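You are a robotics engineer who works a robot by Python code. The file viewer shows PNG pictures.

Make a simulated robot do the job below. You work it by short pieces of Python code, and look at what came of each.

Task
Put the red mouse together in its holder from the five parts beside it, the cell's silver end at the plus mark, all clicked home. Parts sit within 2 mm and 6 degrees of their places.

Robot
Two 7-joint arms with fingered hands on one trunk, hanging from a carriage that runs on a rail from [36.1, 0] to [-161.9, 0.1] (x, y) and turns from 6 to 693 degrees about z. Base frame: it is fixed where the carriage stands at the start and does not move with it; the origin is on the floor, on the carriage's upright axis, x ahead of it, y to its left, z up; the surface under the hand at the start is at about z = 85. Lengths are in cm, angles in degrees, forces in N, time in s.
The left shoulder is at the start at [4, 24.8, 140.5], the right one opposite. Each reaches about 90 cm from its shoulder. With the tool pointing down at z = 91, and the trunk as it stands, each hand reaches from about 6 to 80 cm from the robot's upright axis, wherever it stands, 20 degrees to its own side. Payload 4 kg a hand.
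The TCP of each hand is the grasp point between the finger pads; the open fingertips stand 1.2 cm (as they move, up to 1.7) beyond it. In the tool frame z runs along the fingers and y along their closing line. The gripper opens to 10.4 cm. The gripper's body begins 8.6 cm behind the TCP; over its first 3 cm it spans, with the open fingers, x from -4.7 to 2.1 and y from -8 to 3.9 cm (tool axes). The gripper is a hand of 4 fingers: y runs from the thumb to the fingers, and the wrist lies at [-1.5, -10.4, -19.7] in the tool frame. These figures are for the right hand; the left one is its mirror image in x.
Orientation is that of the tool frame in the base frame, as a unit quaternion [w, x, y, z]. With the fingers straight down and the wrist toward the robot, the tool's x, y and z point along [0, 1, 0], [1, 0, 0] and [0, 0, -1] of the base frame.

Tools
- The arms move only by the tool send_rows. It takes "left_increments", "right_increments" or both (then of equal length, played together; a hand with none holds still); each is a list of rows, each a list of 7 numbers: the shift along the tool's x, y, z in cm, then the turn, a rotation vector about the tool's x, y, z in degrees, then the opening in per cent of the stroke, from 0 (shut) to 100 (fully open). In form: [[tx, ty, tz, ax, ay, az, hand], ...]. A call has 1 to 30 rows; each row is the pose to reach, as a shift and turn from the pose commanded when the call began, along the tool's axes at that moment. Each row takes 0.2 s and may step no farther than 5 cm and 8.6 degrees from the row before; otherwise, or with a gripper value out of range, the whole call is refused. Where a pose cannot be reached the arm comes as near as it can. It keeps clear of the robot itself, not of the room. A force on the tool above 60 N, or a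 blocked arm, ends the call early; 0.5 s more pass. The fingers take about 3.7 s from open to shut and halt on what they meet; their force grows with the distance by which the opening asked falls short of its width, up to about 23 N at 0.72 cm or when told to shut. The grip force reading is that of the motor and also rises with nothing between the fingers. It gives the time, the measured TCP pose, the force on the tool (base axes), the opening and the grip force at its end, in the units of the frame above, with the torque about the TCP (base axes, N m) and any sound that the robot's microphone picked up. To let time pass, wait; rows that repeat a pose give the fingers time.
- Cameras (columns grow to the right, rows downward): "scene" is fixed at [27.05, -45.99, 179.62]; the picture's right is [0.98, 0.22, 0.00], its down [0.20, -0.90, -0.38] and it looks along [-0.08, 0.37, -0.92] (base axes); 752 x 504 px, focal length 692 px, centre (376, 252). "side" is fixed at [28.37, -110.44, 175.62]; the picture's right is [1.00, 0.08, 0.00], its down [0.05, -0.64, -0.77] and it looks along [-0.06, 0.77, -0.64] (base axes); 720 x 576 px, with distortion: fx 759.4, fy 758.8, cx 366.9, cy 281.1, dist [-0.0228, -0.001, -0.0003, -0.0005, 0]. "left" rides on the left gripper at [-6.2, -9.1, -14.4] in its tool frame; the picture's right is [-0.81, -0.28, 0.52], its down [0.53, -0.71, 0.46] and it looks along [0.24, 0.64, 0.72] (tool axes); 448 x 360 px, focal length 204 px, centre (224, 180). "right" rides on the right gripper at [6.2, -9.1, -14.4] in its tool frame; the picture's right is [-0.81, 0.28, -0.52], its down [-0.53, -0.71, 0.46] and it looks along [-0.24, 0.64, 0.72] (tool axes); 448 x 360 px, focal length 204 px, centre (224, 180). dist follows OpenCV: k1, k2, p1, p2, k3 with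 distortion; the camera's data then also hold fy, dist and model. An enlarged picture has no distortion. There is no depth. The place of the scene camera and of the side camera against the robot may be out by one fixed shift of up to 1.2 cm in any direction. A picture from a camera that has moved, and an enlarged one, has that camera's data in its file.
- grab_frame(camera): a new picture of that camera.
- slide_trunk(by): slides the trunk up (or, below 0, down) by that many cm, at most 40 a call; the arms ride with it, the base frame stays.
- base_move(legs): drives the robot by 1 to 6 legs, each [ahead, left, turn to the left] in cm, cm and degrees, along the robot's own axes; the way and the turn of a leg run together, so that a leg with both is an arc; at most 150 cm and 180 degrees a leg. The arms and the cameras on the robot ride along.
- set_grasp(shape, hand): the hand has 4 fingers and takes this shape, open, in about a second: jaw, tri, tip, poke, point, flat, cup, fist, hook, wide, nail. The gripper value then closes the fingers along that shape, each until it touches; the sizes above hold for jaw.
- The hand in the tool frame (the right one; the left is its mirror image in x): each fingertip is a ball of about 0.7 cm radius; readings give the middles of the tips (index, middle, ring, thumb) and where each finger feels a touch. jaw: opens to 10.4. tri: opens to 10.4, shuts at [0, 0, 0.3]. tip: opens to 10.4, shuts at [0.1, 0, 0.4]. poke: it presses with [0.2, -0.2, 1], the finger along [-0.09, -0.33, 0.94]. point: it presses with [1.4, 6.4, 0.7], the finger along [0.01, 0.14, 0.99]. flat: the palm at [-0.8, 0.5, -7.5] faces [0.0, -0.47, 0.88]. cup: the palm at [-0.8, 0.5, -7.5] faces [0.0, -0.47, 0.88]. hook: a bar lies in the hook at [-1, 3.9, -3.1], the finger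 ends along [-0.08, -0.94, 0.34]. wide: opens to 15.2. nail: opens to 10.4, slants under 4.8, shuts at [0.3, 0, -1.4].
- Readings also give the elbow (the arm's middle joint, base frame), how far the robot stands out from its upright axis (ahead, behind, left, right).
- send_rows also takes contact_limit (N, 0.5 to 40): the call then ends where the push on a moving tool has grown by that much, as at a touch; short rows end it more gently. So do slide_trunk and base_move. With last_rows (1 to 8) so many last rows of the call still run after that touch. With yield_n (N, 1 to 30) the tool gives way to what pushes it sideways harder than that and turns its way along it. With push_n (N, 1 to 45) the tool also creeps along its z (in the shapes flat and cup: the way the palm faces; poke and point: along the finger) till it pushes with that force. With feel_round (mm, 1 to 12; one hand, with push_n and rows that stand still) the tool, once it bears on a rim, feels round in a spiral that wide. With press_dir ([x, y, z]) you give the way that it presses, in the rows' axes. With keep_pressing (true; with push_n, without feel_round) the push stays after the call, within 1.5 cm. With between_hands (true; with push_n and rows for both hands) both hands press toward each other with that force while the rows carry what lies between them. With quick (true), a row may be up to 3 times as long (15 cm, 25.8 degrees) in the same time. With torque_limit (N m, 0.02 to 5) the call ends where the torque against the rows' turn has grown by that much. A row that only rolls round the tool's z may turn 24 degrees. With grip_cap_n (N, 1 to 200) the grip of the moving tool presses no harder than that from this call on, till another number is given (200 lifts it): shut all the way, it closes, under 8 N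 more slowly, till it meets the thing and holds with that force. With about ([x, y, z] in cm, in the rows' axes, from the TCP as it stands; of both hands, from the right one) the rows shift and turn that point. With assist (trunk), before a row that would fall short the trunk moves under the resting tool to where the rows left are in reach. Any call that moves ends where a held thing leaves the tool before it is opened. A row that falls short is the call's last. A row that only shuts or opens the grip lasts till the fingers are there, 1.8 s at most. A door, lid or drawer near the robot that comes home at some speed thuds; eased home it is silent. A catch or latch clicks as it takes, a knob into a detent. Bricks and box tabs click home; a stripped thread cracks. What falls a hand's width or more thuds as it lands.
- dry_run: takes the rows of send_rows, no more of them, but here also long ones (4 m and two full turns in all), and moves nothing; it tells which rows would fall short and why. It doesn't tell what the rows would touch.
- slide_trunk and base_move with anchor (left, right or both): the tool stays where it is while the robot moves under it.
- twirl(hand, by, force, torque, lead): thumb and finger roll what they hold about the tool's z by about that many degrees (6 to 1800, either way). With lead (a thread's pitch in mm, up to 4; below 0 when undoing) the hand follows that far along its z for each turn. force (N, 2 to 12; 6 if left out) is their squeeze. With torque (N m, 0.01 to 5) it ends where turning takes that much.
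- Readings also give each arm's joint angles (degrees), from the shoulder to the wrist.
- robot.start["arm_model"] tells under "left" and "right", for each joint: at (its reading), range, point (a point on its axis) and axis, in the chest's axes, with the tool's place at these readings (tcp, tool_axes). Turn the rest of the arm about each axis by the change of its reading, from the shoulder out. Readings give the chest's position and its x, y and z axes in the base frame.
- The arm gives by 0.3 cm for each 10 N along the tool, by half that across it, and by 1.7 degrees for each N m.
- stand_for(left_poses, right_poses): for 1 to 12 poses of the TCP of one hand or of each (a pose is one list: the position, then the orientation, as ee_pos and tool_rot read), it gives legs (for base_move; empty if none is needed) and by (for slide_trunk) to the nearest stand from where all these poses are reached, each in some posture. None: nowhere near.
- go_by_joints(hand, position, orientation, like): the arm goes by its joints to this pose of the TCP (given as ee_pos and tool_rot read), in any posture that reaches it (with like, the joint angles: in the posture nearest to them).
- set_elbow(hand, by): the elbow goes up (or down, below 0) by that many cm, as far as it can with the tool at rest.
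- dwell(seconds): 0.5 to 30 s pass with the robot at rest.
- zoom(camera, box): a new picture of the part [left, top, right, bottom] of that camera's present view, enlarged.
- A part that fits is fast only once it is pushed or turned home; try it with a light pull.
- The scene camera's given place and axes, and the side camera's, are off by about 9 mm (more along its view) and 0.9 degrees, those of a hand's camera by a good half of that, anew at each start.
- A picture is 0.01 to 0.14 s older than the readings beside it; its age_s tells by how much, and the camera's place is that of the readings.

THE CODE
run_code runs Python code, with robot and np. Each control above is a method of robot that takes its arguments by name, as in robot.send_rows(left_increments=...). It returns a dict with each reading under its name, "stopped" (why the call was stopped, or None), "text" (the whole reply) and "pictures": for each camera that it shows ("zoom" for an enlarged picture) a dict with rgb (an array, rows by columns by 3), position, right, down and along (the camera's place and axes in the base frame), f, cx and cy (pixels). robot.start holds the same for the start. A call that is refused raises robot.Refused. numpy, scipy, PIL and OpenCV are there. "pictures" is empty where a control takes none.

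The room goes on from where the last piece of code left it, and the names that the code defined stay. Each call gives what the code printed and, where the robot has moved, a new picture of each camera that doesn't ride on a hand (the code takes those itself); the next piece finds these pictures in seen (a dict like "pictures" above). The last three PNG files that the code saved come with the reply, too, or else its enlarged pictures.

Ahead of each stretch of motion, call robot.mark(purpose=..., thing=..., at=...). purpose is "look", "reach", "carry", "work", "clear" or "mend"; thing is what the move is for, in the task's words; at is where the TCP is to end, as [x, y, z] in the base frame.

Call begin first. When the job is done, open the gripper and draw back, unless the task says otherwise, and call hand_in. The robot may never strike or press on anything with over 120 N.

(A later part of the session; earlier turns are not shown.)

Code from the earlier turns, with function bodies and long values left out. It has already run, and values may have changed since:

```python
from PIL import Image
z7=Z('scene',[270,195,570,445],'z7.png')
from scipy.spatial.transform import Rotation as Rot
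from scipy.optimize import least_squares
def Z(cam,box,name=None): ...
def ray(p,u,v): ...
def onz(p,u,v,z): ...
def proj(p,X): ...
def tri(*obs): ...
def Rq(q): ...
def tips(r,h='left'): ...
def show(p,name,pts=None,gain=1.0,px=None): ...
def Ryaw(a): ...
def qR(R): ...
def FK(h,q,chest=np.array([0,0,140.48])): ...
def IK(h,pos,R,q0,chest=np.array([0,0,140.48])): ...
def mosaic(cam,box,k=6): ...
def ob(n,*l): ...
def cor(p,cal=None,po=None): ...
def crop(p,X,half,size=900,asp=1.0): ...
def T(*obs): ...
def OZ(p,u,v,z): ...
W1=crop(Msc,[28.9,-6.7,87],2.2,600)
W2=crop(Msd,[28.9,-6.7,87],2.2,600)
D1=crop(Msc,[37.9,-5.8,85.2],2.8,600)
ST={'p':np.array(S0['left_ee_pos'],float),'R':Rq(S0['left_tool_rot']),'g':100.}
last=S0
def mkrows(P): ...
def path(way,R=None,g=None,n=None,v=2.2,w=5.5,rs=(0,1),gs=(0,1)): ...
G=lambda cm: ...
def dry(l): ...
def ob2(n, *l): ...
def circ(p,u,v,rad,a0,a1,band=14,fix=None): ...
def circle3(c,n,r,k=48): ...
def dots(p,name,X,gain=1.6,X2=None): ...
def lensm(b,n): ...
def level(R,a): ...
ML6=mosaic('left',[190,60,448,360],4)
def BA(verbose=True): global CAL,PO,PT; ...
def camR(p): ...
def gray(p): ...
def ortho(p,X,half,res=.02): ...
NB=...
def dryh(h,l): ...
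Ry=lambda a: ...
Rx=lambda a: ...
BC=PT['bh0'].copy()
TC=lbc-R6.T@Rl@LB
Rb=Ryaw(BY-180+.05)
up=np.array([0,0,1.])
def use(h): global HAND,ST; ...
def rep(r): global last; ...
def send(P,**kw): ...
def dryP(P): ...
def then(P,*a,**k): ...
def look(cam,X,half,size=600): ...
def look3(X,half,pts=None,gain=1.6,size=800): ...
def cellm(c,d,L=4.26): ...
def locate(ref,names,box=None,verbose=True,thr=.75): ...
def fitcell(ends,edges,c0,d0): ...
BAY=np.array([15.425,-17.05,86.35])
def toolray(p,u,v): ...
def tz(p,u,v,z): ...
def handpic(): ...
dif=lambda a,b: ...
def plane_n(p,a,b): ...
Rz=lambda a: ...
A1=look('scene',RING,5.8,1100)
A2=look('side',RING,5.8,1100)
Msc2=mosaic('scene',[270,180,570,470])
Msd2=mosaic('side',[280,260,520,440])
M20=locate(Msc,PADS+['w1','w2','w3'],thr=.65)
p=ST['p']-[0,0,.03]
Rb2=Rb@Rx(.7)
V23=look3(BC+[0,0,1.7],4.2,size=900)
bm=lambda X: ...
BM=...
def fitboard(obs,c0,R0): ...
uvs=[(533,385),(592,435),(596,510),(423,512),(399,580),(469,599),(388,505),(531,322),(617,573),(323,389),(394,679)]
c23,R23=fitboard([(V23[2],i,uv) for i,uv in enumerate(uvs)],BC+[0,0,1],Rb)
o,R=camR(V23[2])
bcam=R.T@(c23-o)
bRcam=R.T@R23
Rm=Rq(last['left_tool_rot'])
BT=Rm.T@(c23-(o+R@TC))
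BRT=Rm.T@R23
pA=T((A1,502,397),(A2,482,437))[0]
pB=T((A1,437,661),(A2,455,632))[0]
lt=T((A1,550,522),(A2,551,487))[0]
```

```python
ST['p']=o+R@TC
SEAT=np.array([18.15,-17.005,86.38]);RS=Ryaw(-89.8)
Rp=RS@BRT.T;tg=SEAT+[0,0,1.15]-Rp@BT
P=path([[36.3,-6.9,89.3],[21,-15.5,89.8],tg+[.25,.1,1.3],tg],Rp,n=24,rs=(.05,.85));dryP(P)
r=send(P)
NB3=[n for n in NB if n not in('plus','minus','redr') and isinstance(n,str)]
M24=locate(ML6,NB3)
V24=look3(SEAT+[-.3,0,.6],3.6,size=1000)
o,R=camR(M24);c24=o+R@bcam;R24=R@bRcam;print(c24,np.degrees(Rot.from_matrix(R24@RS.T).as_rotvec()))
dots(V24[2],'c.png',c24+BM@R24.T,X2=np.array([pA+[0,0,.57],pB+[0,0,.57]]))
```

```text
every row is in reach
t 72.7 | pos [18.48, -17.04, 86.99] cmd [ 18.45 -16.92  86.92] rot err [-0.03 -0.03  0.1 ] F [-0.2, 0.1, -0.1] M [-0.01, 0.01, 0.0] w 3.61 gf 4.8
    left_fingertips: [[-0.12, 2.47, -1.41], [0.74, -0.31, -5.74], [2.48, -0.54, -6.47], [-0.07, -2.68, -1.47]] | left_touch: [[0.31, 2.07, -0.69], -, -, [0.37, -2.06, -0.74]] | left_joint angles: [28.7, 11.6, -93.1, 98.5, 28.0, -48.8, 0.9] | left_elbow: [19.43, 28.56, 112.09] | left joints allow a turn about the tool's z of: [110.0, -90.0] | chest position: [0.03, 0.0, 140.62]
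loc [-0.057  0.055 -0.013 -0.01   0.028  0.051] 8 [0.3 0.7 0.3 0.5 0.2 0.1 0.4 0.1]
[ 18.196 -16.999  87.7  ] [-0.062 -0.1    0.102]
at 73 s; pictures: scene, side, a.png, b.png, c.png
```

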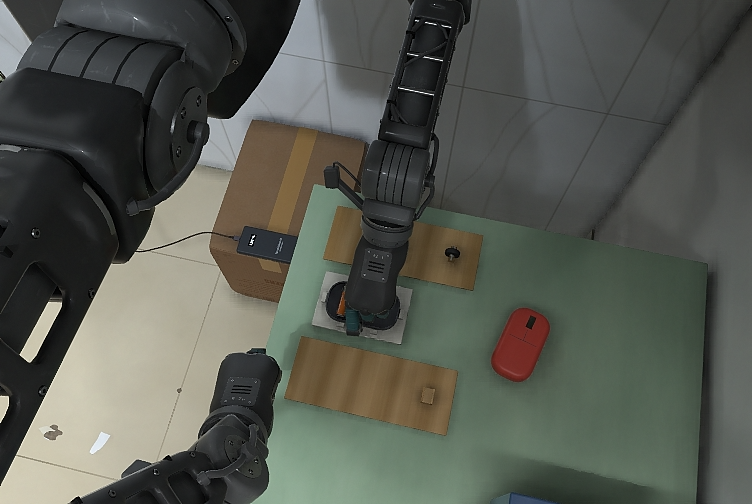

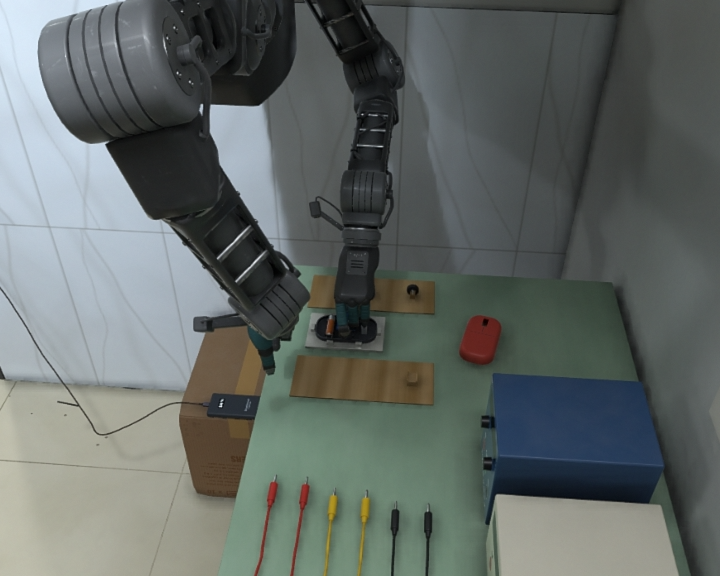

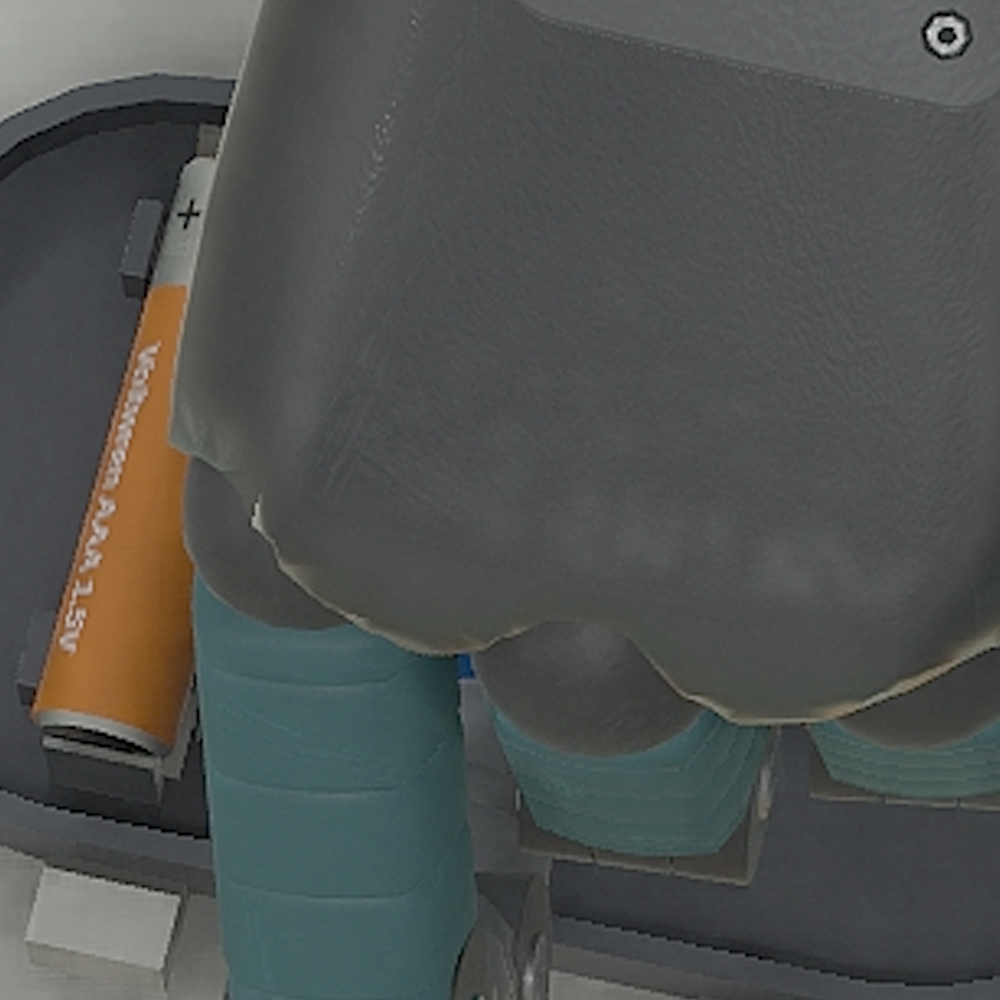

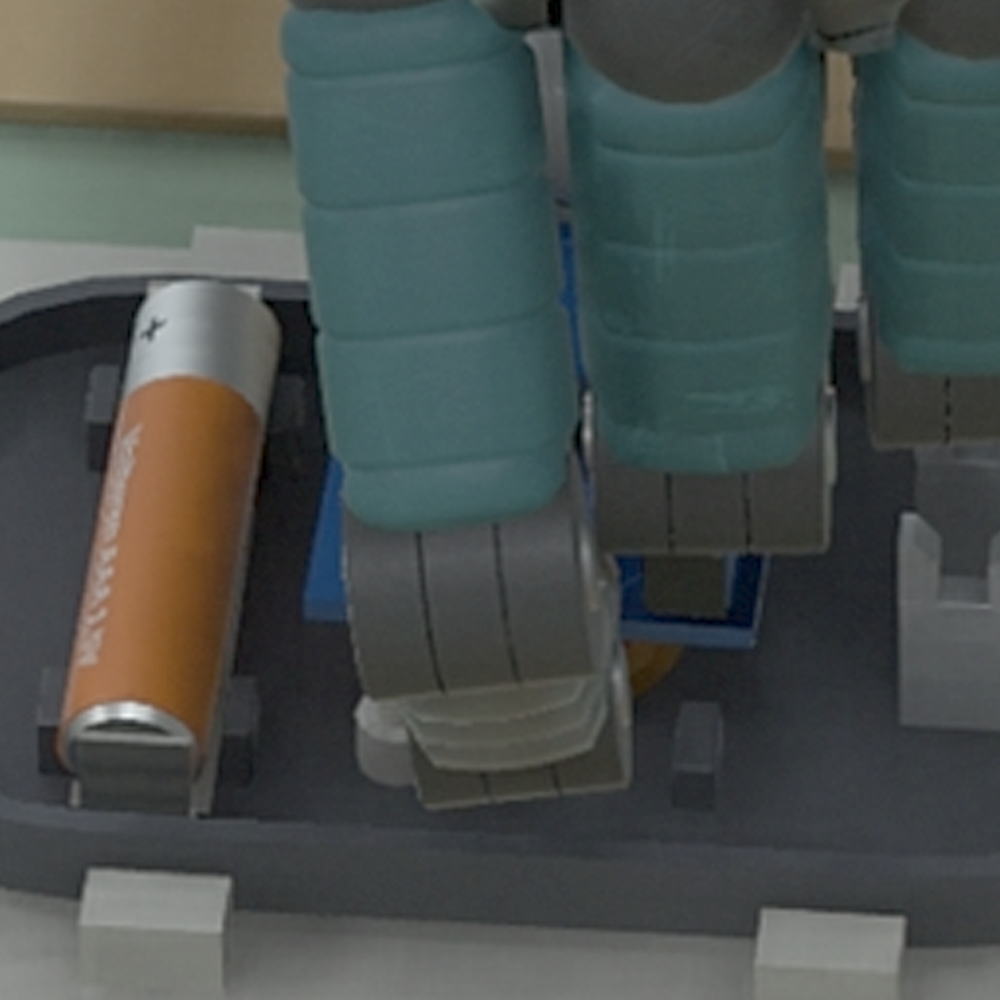

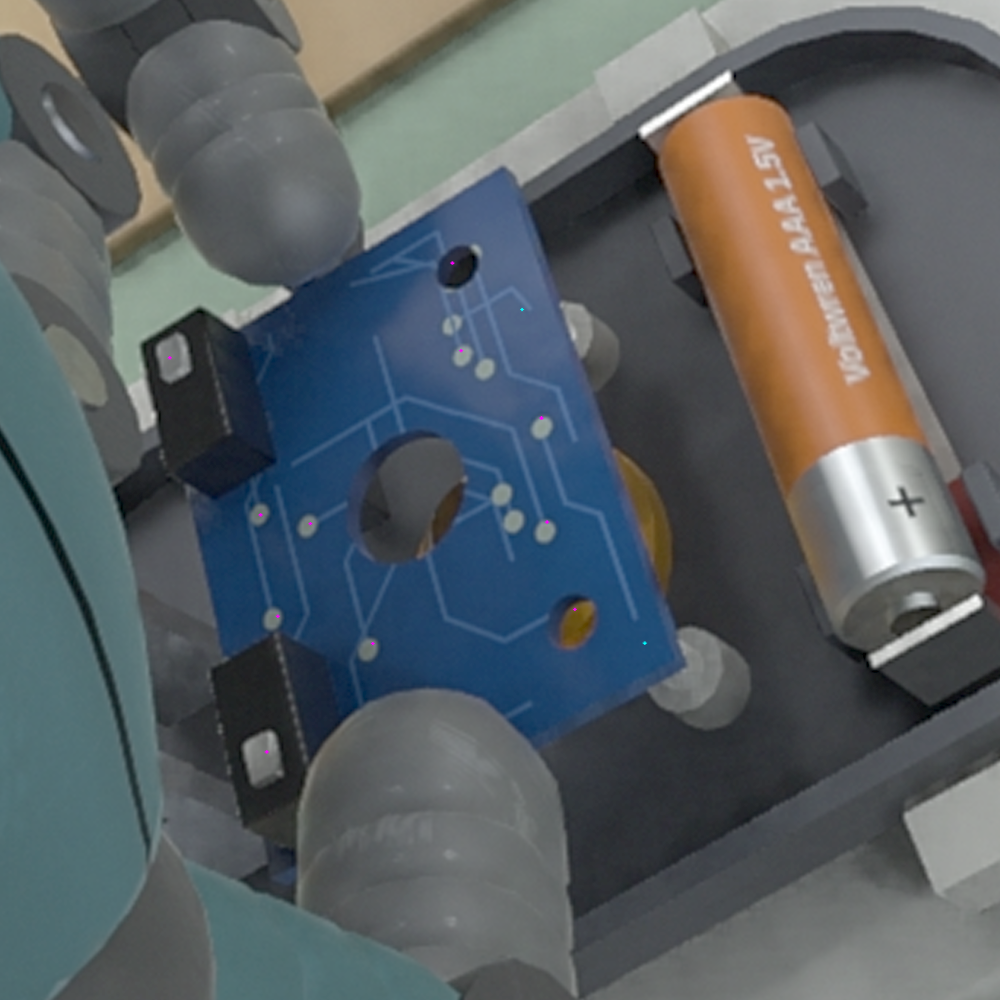

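```python
BM=np.vstack([BM[:11],[[-1.486,2.085,0],[1.712,2.085,0],[-1.486,-2.1,0]]])
uvs=[(462,355),(541,427),(545,531),(307,526),(272,619),(368,650),(259,515),(457,267),(574,622),(170,356),(261,756)]
c24,R24=fitboard([(V24[2],i,uv) for i,uv in enumerate(uvs)]+[(V24[1],11,(306,601)),(V24[1],12,(753,629)),(V24[2],11,(503,167))],c24,R24)
print(c24,np.degrees(Rot.from_matrix(R24@RS.T).as_rotvec()),c24+BM[7:9]@R24.T,pB,pA)
dots(V24[2],'c.png',c24+BM@R24.T,X2=np.vstack([circle3(pA,up,.3,12),circle3(pB,up,.3,12)]))
```

```text
res [ 1.1  0.9  1.4 -0.4  0.8  1.   0.8  0.   1.2 -0.4 -0.1 -0.7 -0.9  0.6 -1.  -0.2 -2.2 -0.6  0.1 -0.5 -1.7  1.4 -0.3  0.2  1.2 -0.2 -0.  -0.8]
[ 18.192 -16.928  87.756] [-0.246 -0.625 -1.215] [[ 17.279 -18.418  87.753]
 [ 17.334 -15.401  87.74 ]] [ 17.262 -18.503  86.215] [ 17.248 -15.519  86.235]
at 73 s; pictures: c.png
```

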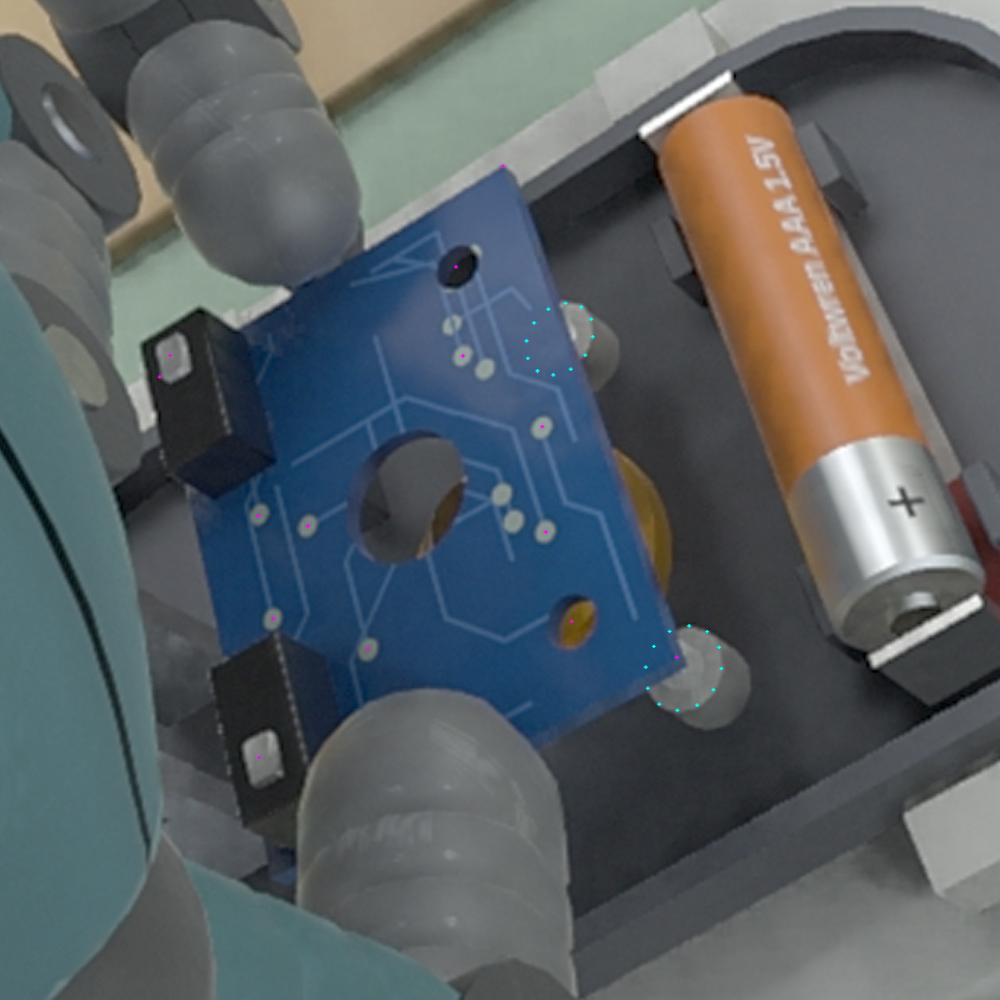

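```python
o,R=camR(M24);bcam=R.T@(c24-o);bRcam=R.T@R24
dR=Rz(1.2);R=dR@ST['R'];p0=c24+[-.05,-.09,0]+dR@(ST['p']-c24)
r=send([(p0-[0,0,d],R,0) for d in(.15,.35,.55,.7,.85,1.0,1.15,1.3,1.4)],contact_limit=2.5)
M25=locate(M24,NB3)
V25=look3(SEAT+[-.3,0,.2],3.6,size=1000)
o,R=camR(M25);c25=o+R@bcam;R25=R@bRcam;print(c25,np.degrees(Rot.from_matrix(R25@RS.T).as_rotvec()))
dots(V25[2],'c.png',c25+BM@R25.T,X2=np.array([pA+[0,0,.57],pB+[0,0,.57]]))
```

```text
t 75.4 | pos [18.39, -17.13, 85.76] cmd [ 18.4  -17.01  85.76] rot err [-0.03 -0.03  0.16] F [0.1, -0.2, 0.2] M [0.01, 0.0, 0.0] w 3.63 gf 5.3
    left_fingertips: [[-0.12, 2.47, -1.41], [0.74, -0.31, -5.74], [2.48, -0.54, -6.47], [-0.07, -2.68, -1.47]] | left_touch: [[0.28, 2.14, -0.79], -, -, [0.3, -2.1, -0.74]] | left_joint angles: [28.1, 11.3, -93.7, 96.5, 26.3, -47.1, 2.5] | left_elbow: [19.2, 28.09, 111.72] | left joints allow a turn about the tool's z of: [100.0, -90.0] | chest position: [0.03, 0.0, 140.55] | heard: snap | stopped in row 9 (left hand): the force on the tool changed by as much as was asked; the commanded pose now lies on the row's line, as far along as the tool got
loc [-0.074 -0.012  0.03  -0.039  0.01   0.027] 8 [0.9 0.4 0.3 1.2 0.2 0.4 0.1 0.3]
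[ 18.128 -16.979  86.418] [-0.231 -0.671  0.025]
at 75 s; pictures: scene, side, a.png, b.png, c.png
```

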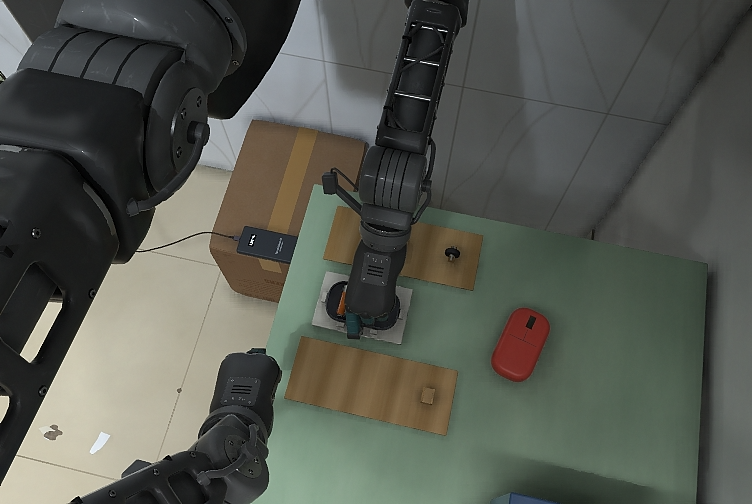

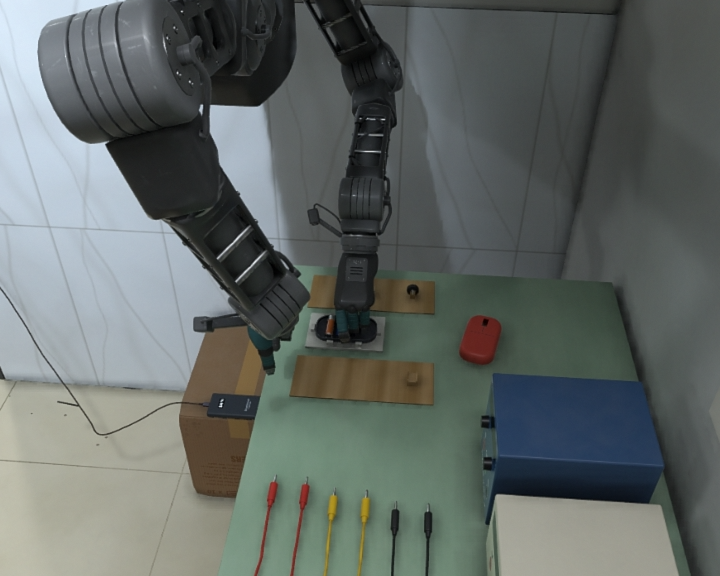

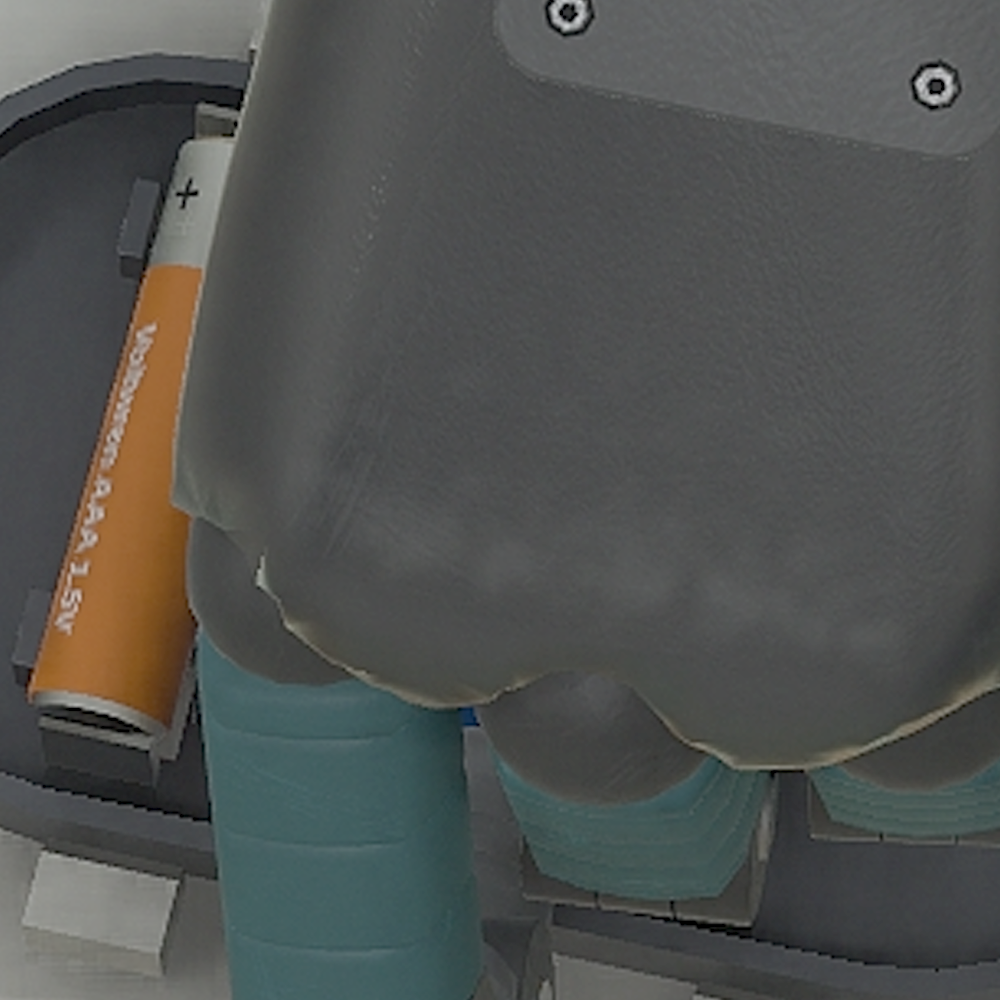

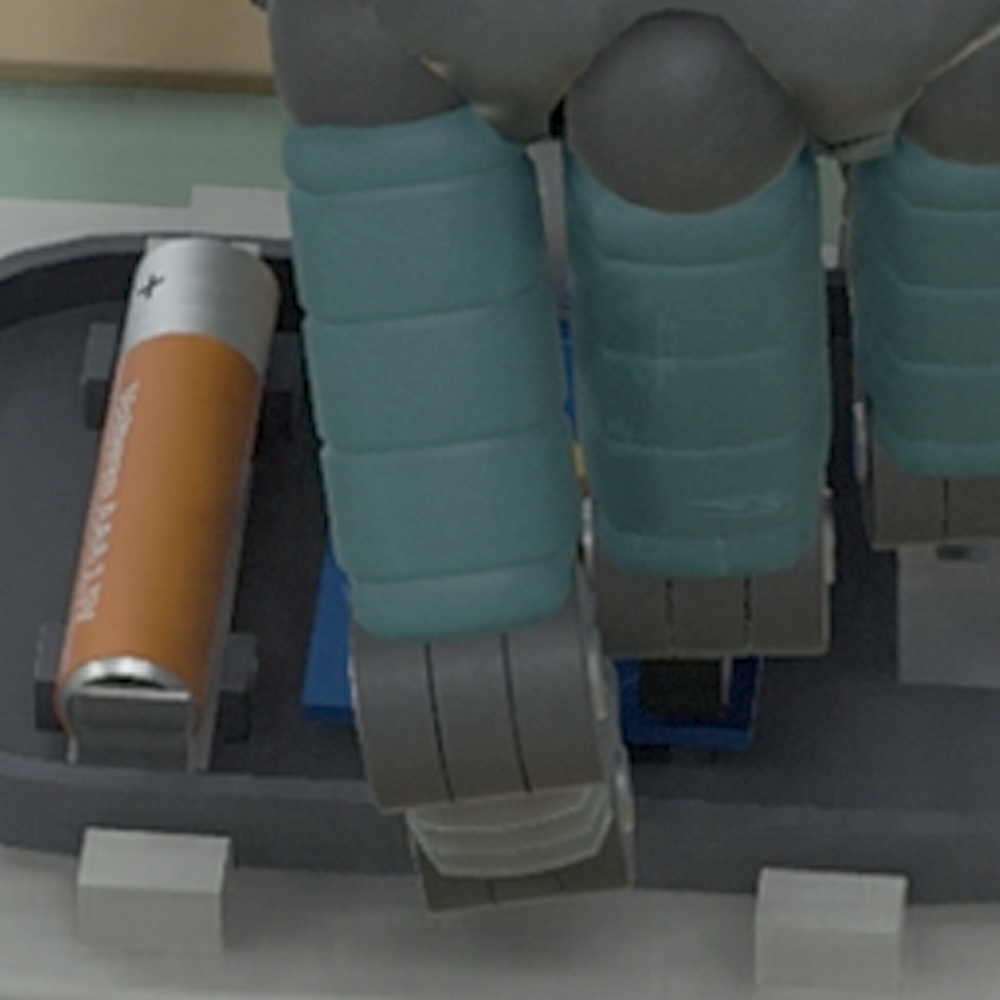

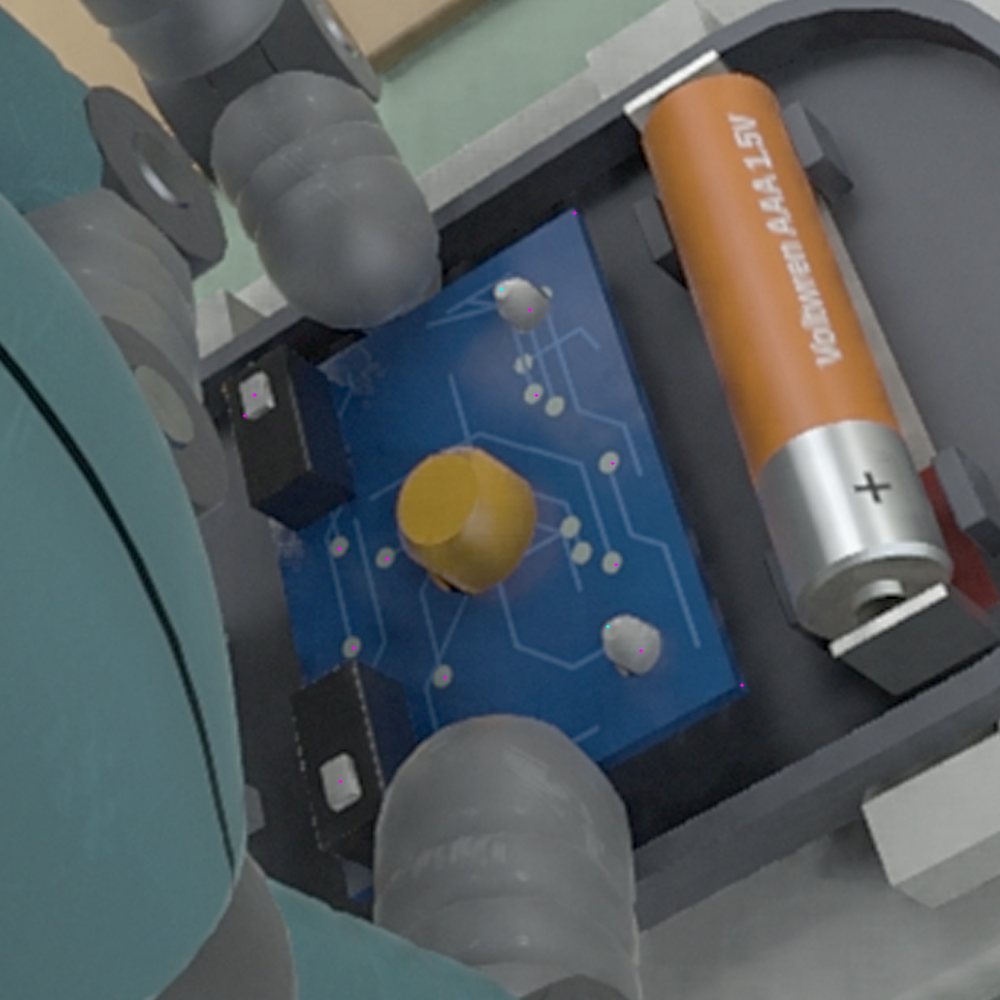

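```python
sc_,sd_,hh=V25
print('plus mark',T((sc_,187,193),(sd_,151,286),(hh,872,488)),'V',T((sc_,63,628),(hh,741,120)))
c_,d_=fitcell([(hh,876,594,2.12)],[(hh,645,130),(hh,790,590),(hh,780,105),(hh,948,555),(sd_,58,690),(sd_,128,290),(sd_,204,700),(sd_,279,305),(sc_,28,692),(sc_,175,155)],BAY,np.array([0,1.,0]));print(c_,d_)
Image.fromarray(np.hstack([dots(crop(p,BAY,2.8,600),None,cellm(c_,d_)) for p in (Msc2,Msd2,hh)])).save('a.png')
ae=T((W1,283,437),(W2,303,416));print('axle end',ae)
wf=T((W1,304,344),(W2,307,352));print('face',wf)
def wheelm(c,d): return np.vstack([circle3(c-d*.35,d,1.1,28),circle3(c+d*.35,d,1.1,28),circle3(c-d*1.1,d,.16,8),circle3(c+d*1.1,d,.16,8)])
WC=ae[0]+[0,1.1,0];print(WC,OZ(W1,335,166,WC[2]))
Image.fromarray(np.hstack([dots(W1,None,wheelm(WC,np.array([0,1.,0])),2),dots(W2,None,wheelm(WC,np.array([0,1.,0])),2)])).save('b.png')
print(PT['forkA_floor'],PT['forkB_floor'])
```

```text
plus mark (array([ 15.148, -15.357,  86.962]), [0.006, 0.003, 0.009]) V (array([ 15.052, -18.688,  86.771]), [0.013, 0.013])
res [-0.   -0.   -0.    0.   -0.   -0.   -0.   -0.   -0.01  0.02  0.    0.04  0.01  0.02]
[ 15.437 -16.98   86.469] [0.023 0.997 0.074]
axle end (array([29.087, -7.62 , 86.589]), [0.006, 0.006])
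face (array([29.1  , -6.843, 86.544]), [0.011, 0.011])
[29.087 -6.52  86.589] [29.075 -5.414 86.589]
[ 21.208 -16.242  86.973] [ 21.212 -17.731  86.979]
at 75 s; pictures: a.png, b.png
```

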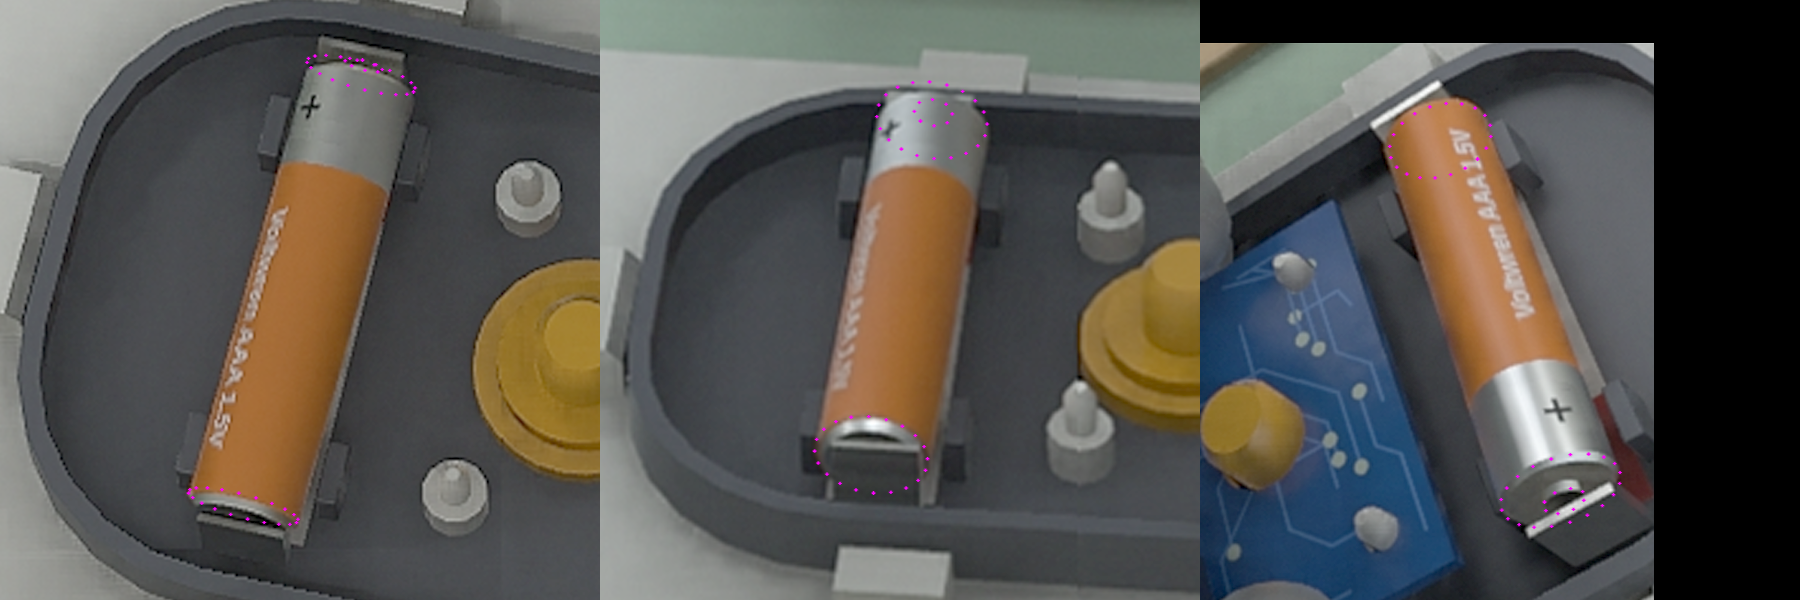

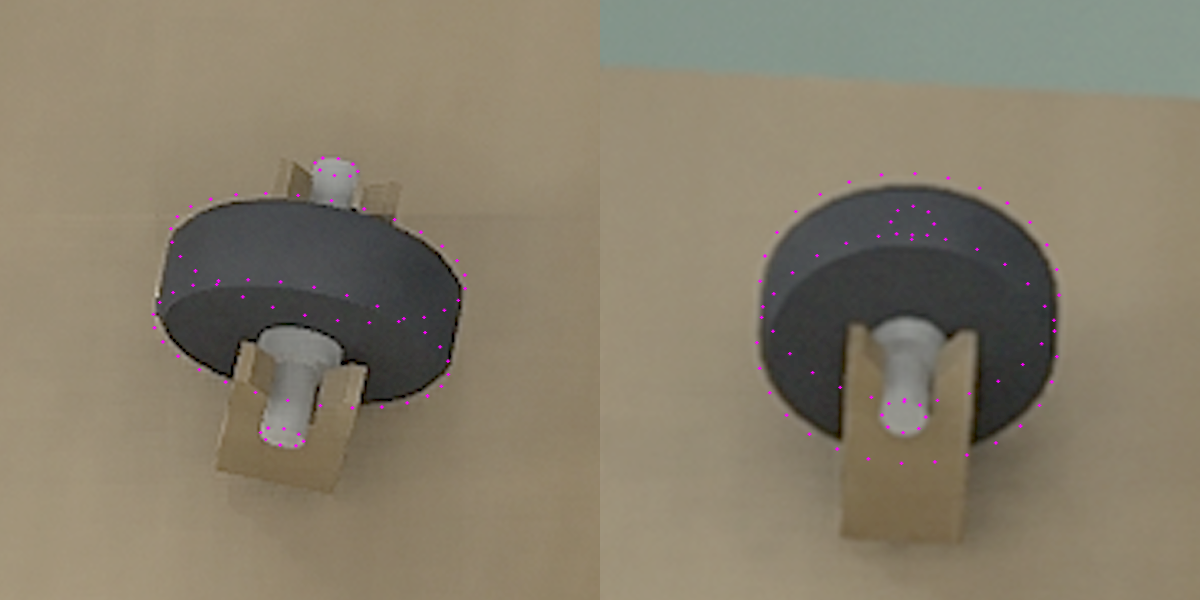

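```python
o,R=camR(M25);ST['p']=o+R@TC;print(ST['p'])
p0=ST['p'].copy();R=ST['R'];pc=np.array([15.5,-17.85,p0[2]+1.15])
robot.mark(purpose='clear',thing='board',at=[float(x) for x in pc])
P=[(p0+[0,0,.03],R,G(4.25)),(p0+[0,0,.08],R,G(4.25)),(p0+[0,0,.15],R,G(4.25)),(p0+[0,0,.4],R,G(4.25))]
P=then(P,[p0+[-.3,0,1.35],pc+[.5,.1,.35],pc],n=7)
r=send(P)
M26=locate(M24,NB3);o,R=camR(M26);print(o+R@TC)
V26=look3([15.8,-16.3,87],3.2,size=900)
```

```text
[ 18.432 -16.962  85.757]
t 78.5 | pos [15.35, -17.93, 86.97] cmd [ 15.5  -17.85  86.91] rot err [-0.14 -0.03  0.16] F [0.6, 1.4, 0.1] M [0.03, 0.0, 0.01] w 4.26 gf 0.0
    left_fingertips: [[-0.24, 2.77, -1.37], [0.8, -0.42, -4.78], [2.53, -0.66, -5.45], [-0.06, -3.03, -1.51]] | left_joint angles: [25.4, 10.1, -94.3, 99.2, 21.6, -50.4, 5.6] | left_elbow: [17.92, 27.44, 111.3] | left joints allow a turn about the tool's z of: [100.0, -90.0] | chest position: [0.03, 0.01, 140.56]
loc [-0.129  0.105  0.036 -0.01  -0.038 -0.042] 5 [1.4 0.3 0.4 0.4 0.3]
[ 15.461 -17.909  86.969]
at 79 s; pictures: scene, side, a.png, b.png, c.png
```

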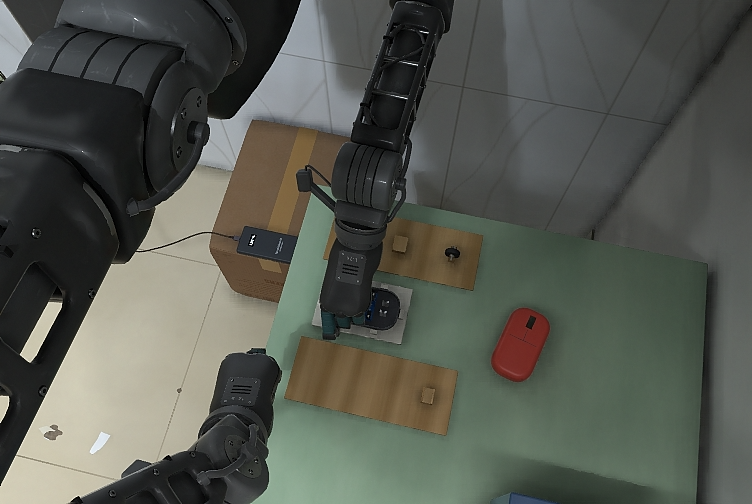

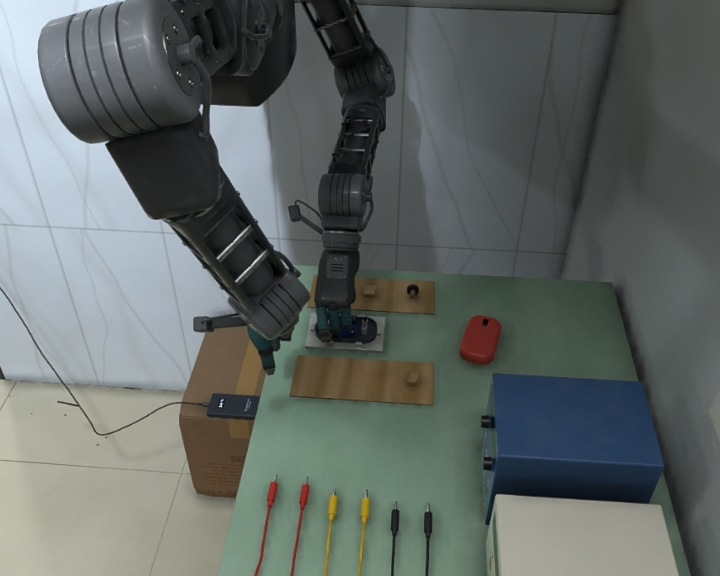

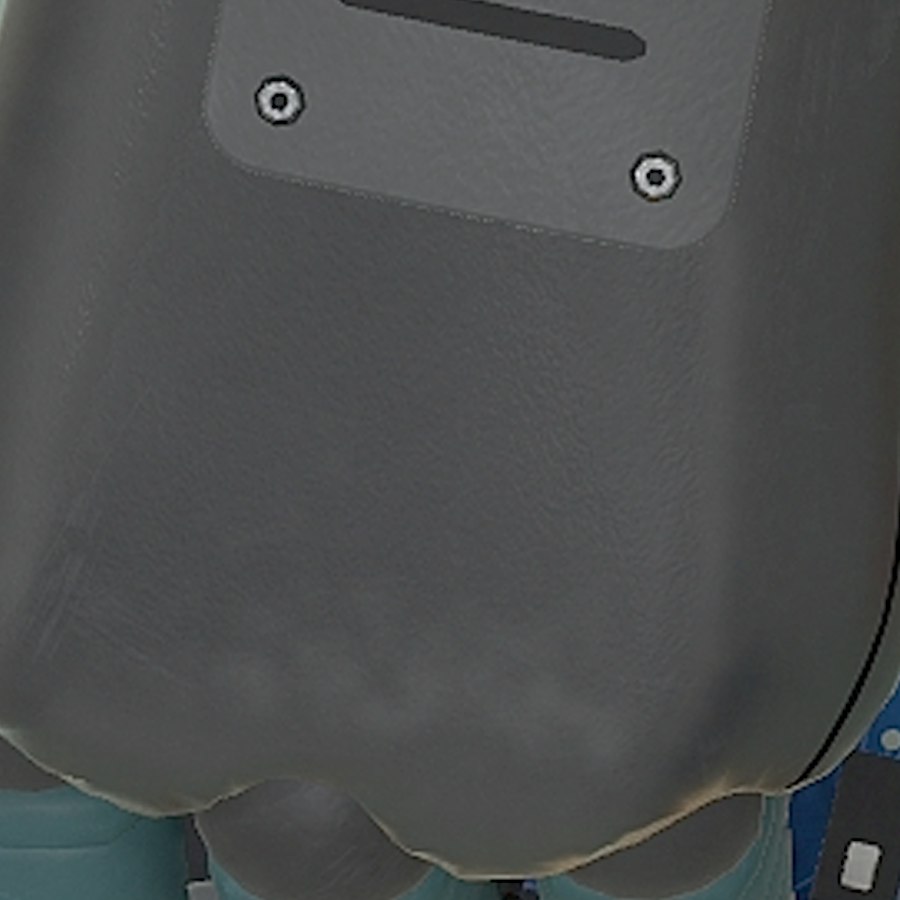

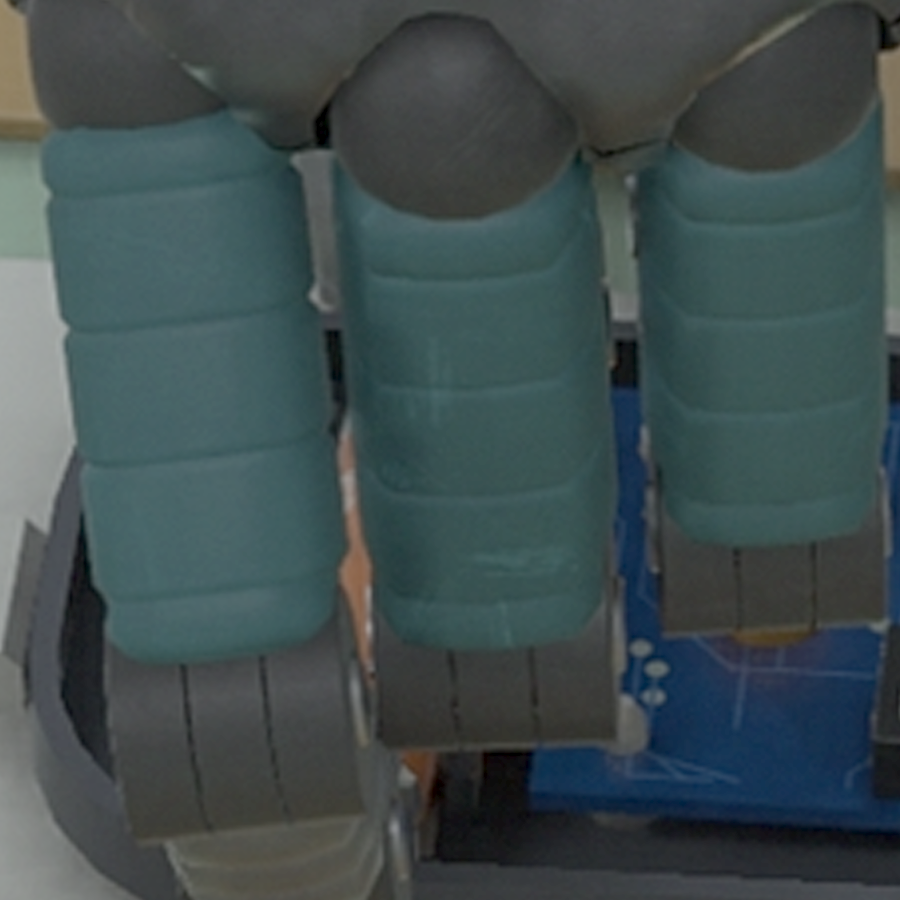

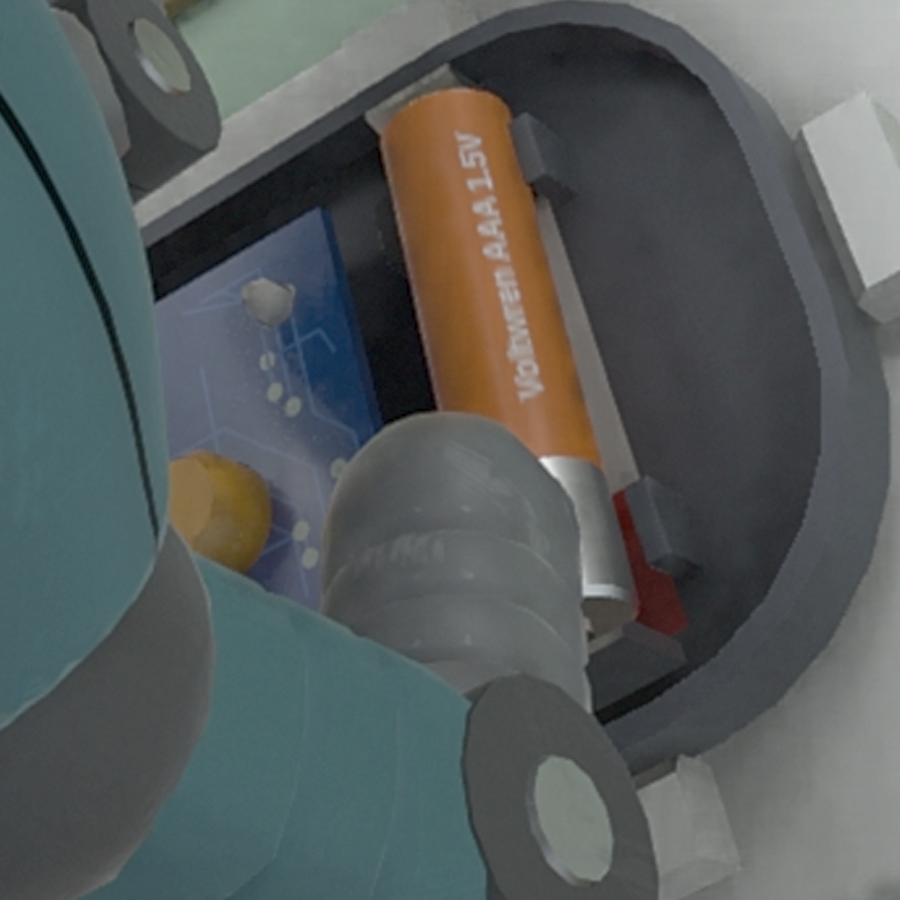

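```python
robot.mark(purpose='work',thing='cell',at=[15.5,-17.85,86.3])
p0=ST['p'].copy();R=ST['R']
r=send([(p0-[0,0,d],R,ST['g']) for d in(.2,.4,.55,.7,.85,1.0,1.15)],contact_limit=10)
M27=locate(M26,NB3);o,R=camR(M27);print(o+R@TC)
pp=look('left',[15.8,-16.3,87],3.2,900)
Image.fromarray(np.hstack([dots(V26[2],None,cellm(BAY,np.array([0,1.,0])))[:,200:800],dots(pp,None,cellm(BAY,np.array([0,1.,0])))[:,200:800]])).save('c.png')
```

```text
t 80.8 | pos [15.46, -17.99, 86.22] cmd [ 15.5  -17.85  86.22] rot err [-0.03 -0.03  0.16] F [0.1, 0.0, 1.9] M [0.05, 0.01, -0.03] w 4.26 gf 0.0
    left_fingertips: [[-0.24, 2.77, -1.37], [0.8, -0.42, -4.78], [2.53, -0.66, -5.45], [-0.11, -2.93, -1.45]] | left_touch: [-, -, -, [0.05, -2.37, -0.67]] | left_joint angles: [25.1, 9.8, -94.5, 97.8, 21.5, -49.4, 5.2] | left_elbow: [17.42, 27.33, 110.85] | left joints allow a turn about the tool's z of: [100.0, -90.0] | chest position: [0.04, 0.0, 140.55] | stopped in row 7 (left hand): the force on the tool changed by as much as was asked; the commanded pose now lies on the row's line, as far along as the tool got
loc [-0.081 -0.019 -0.006 -0.022  0.012  0.01 ] 6 [2.  0.1 0.2 0.2 0.8 0.2]
[ 15.476 -17.961  86.235]
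at 81 s; pictures: scene, side, c.png
```

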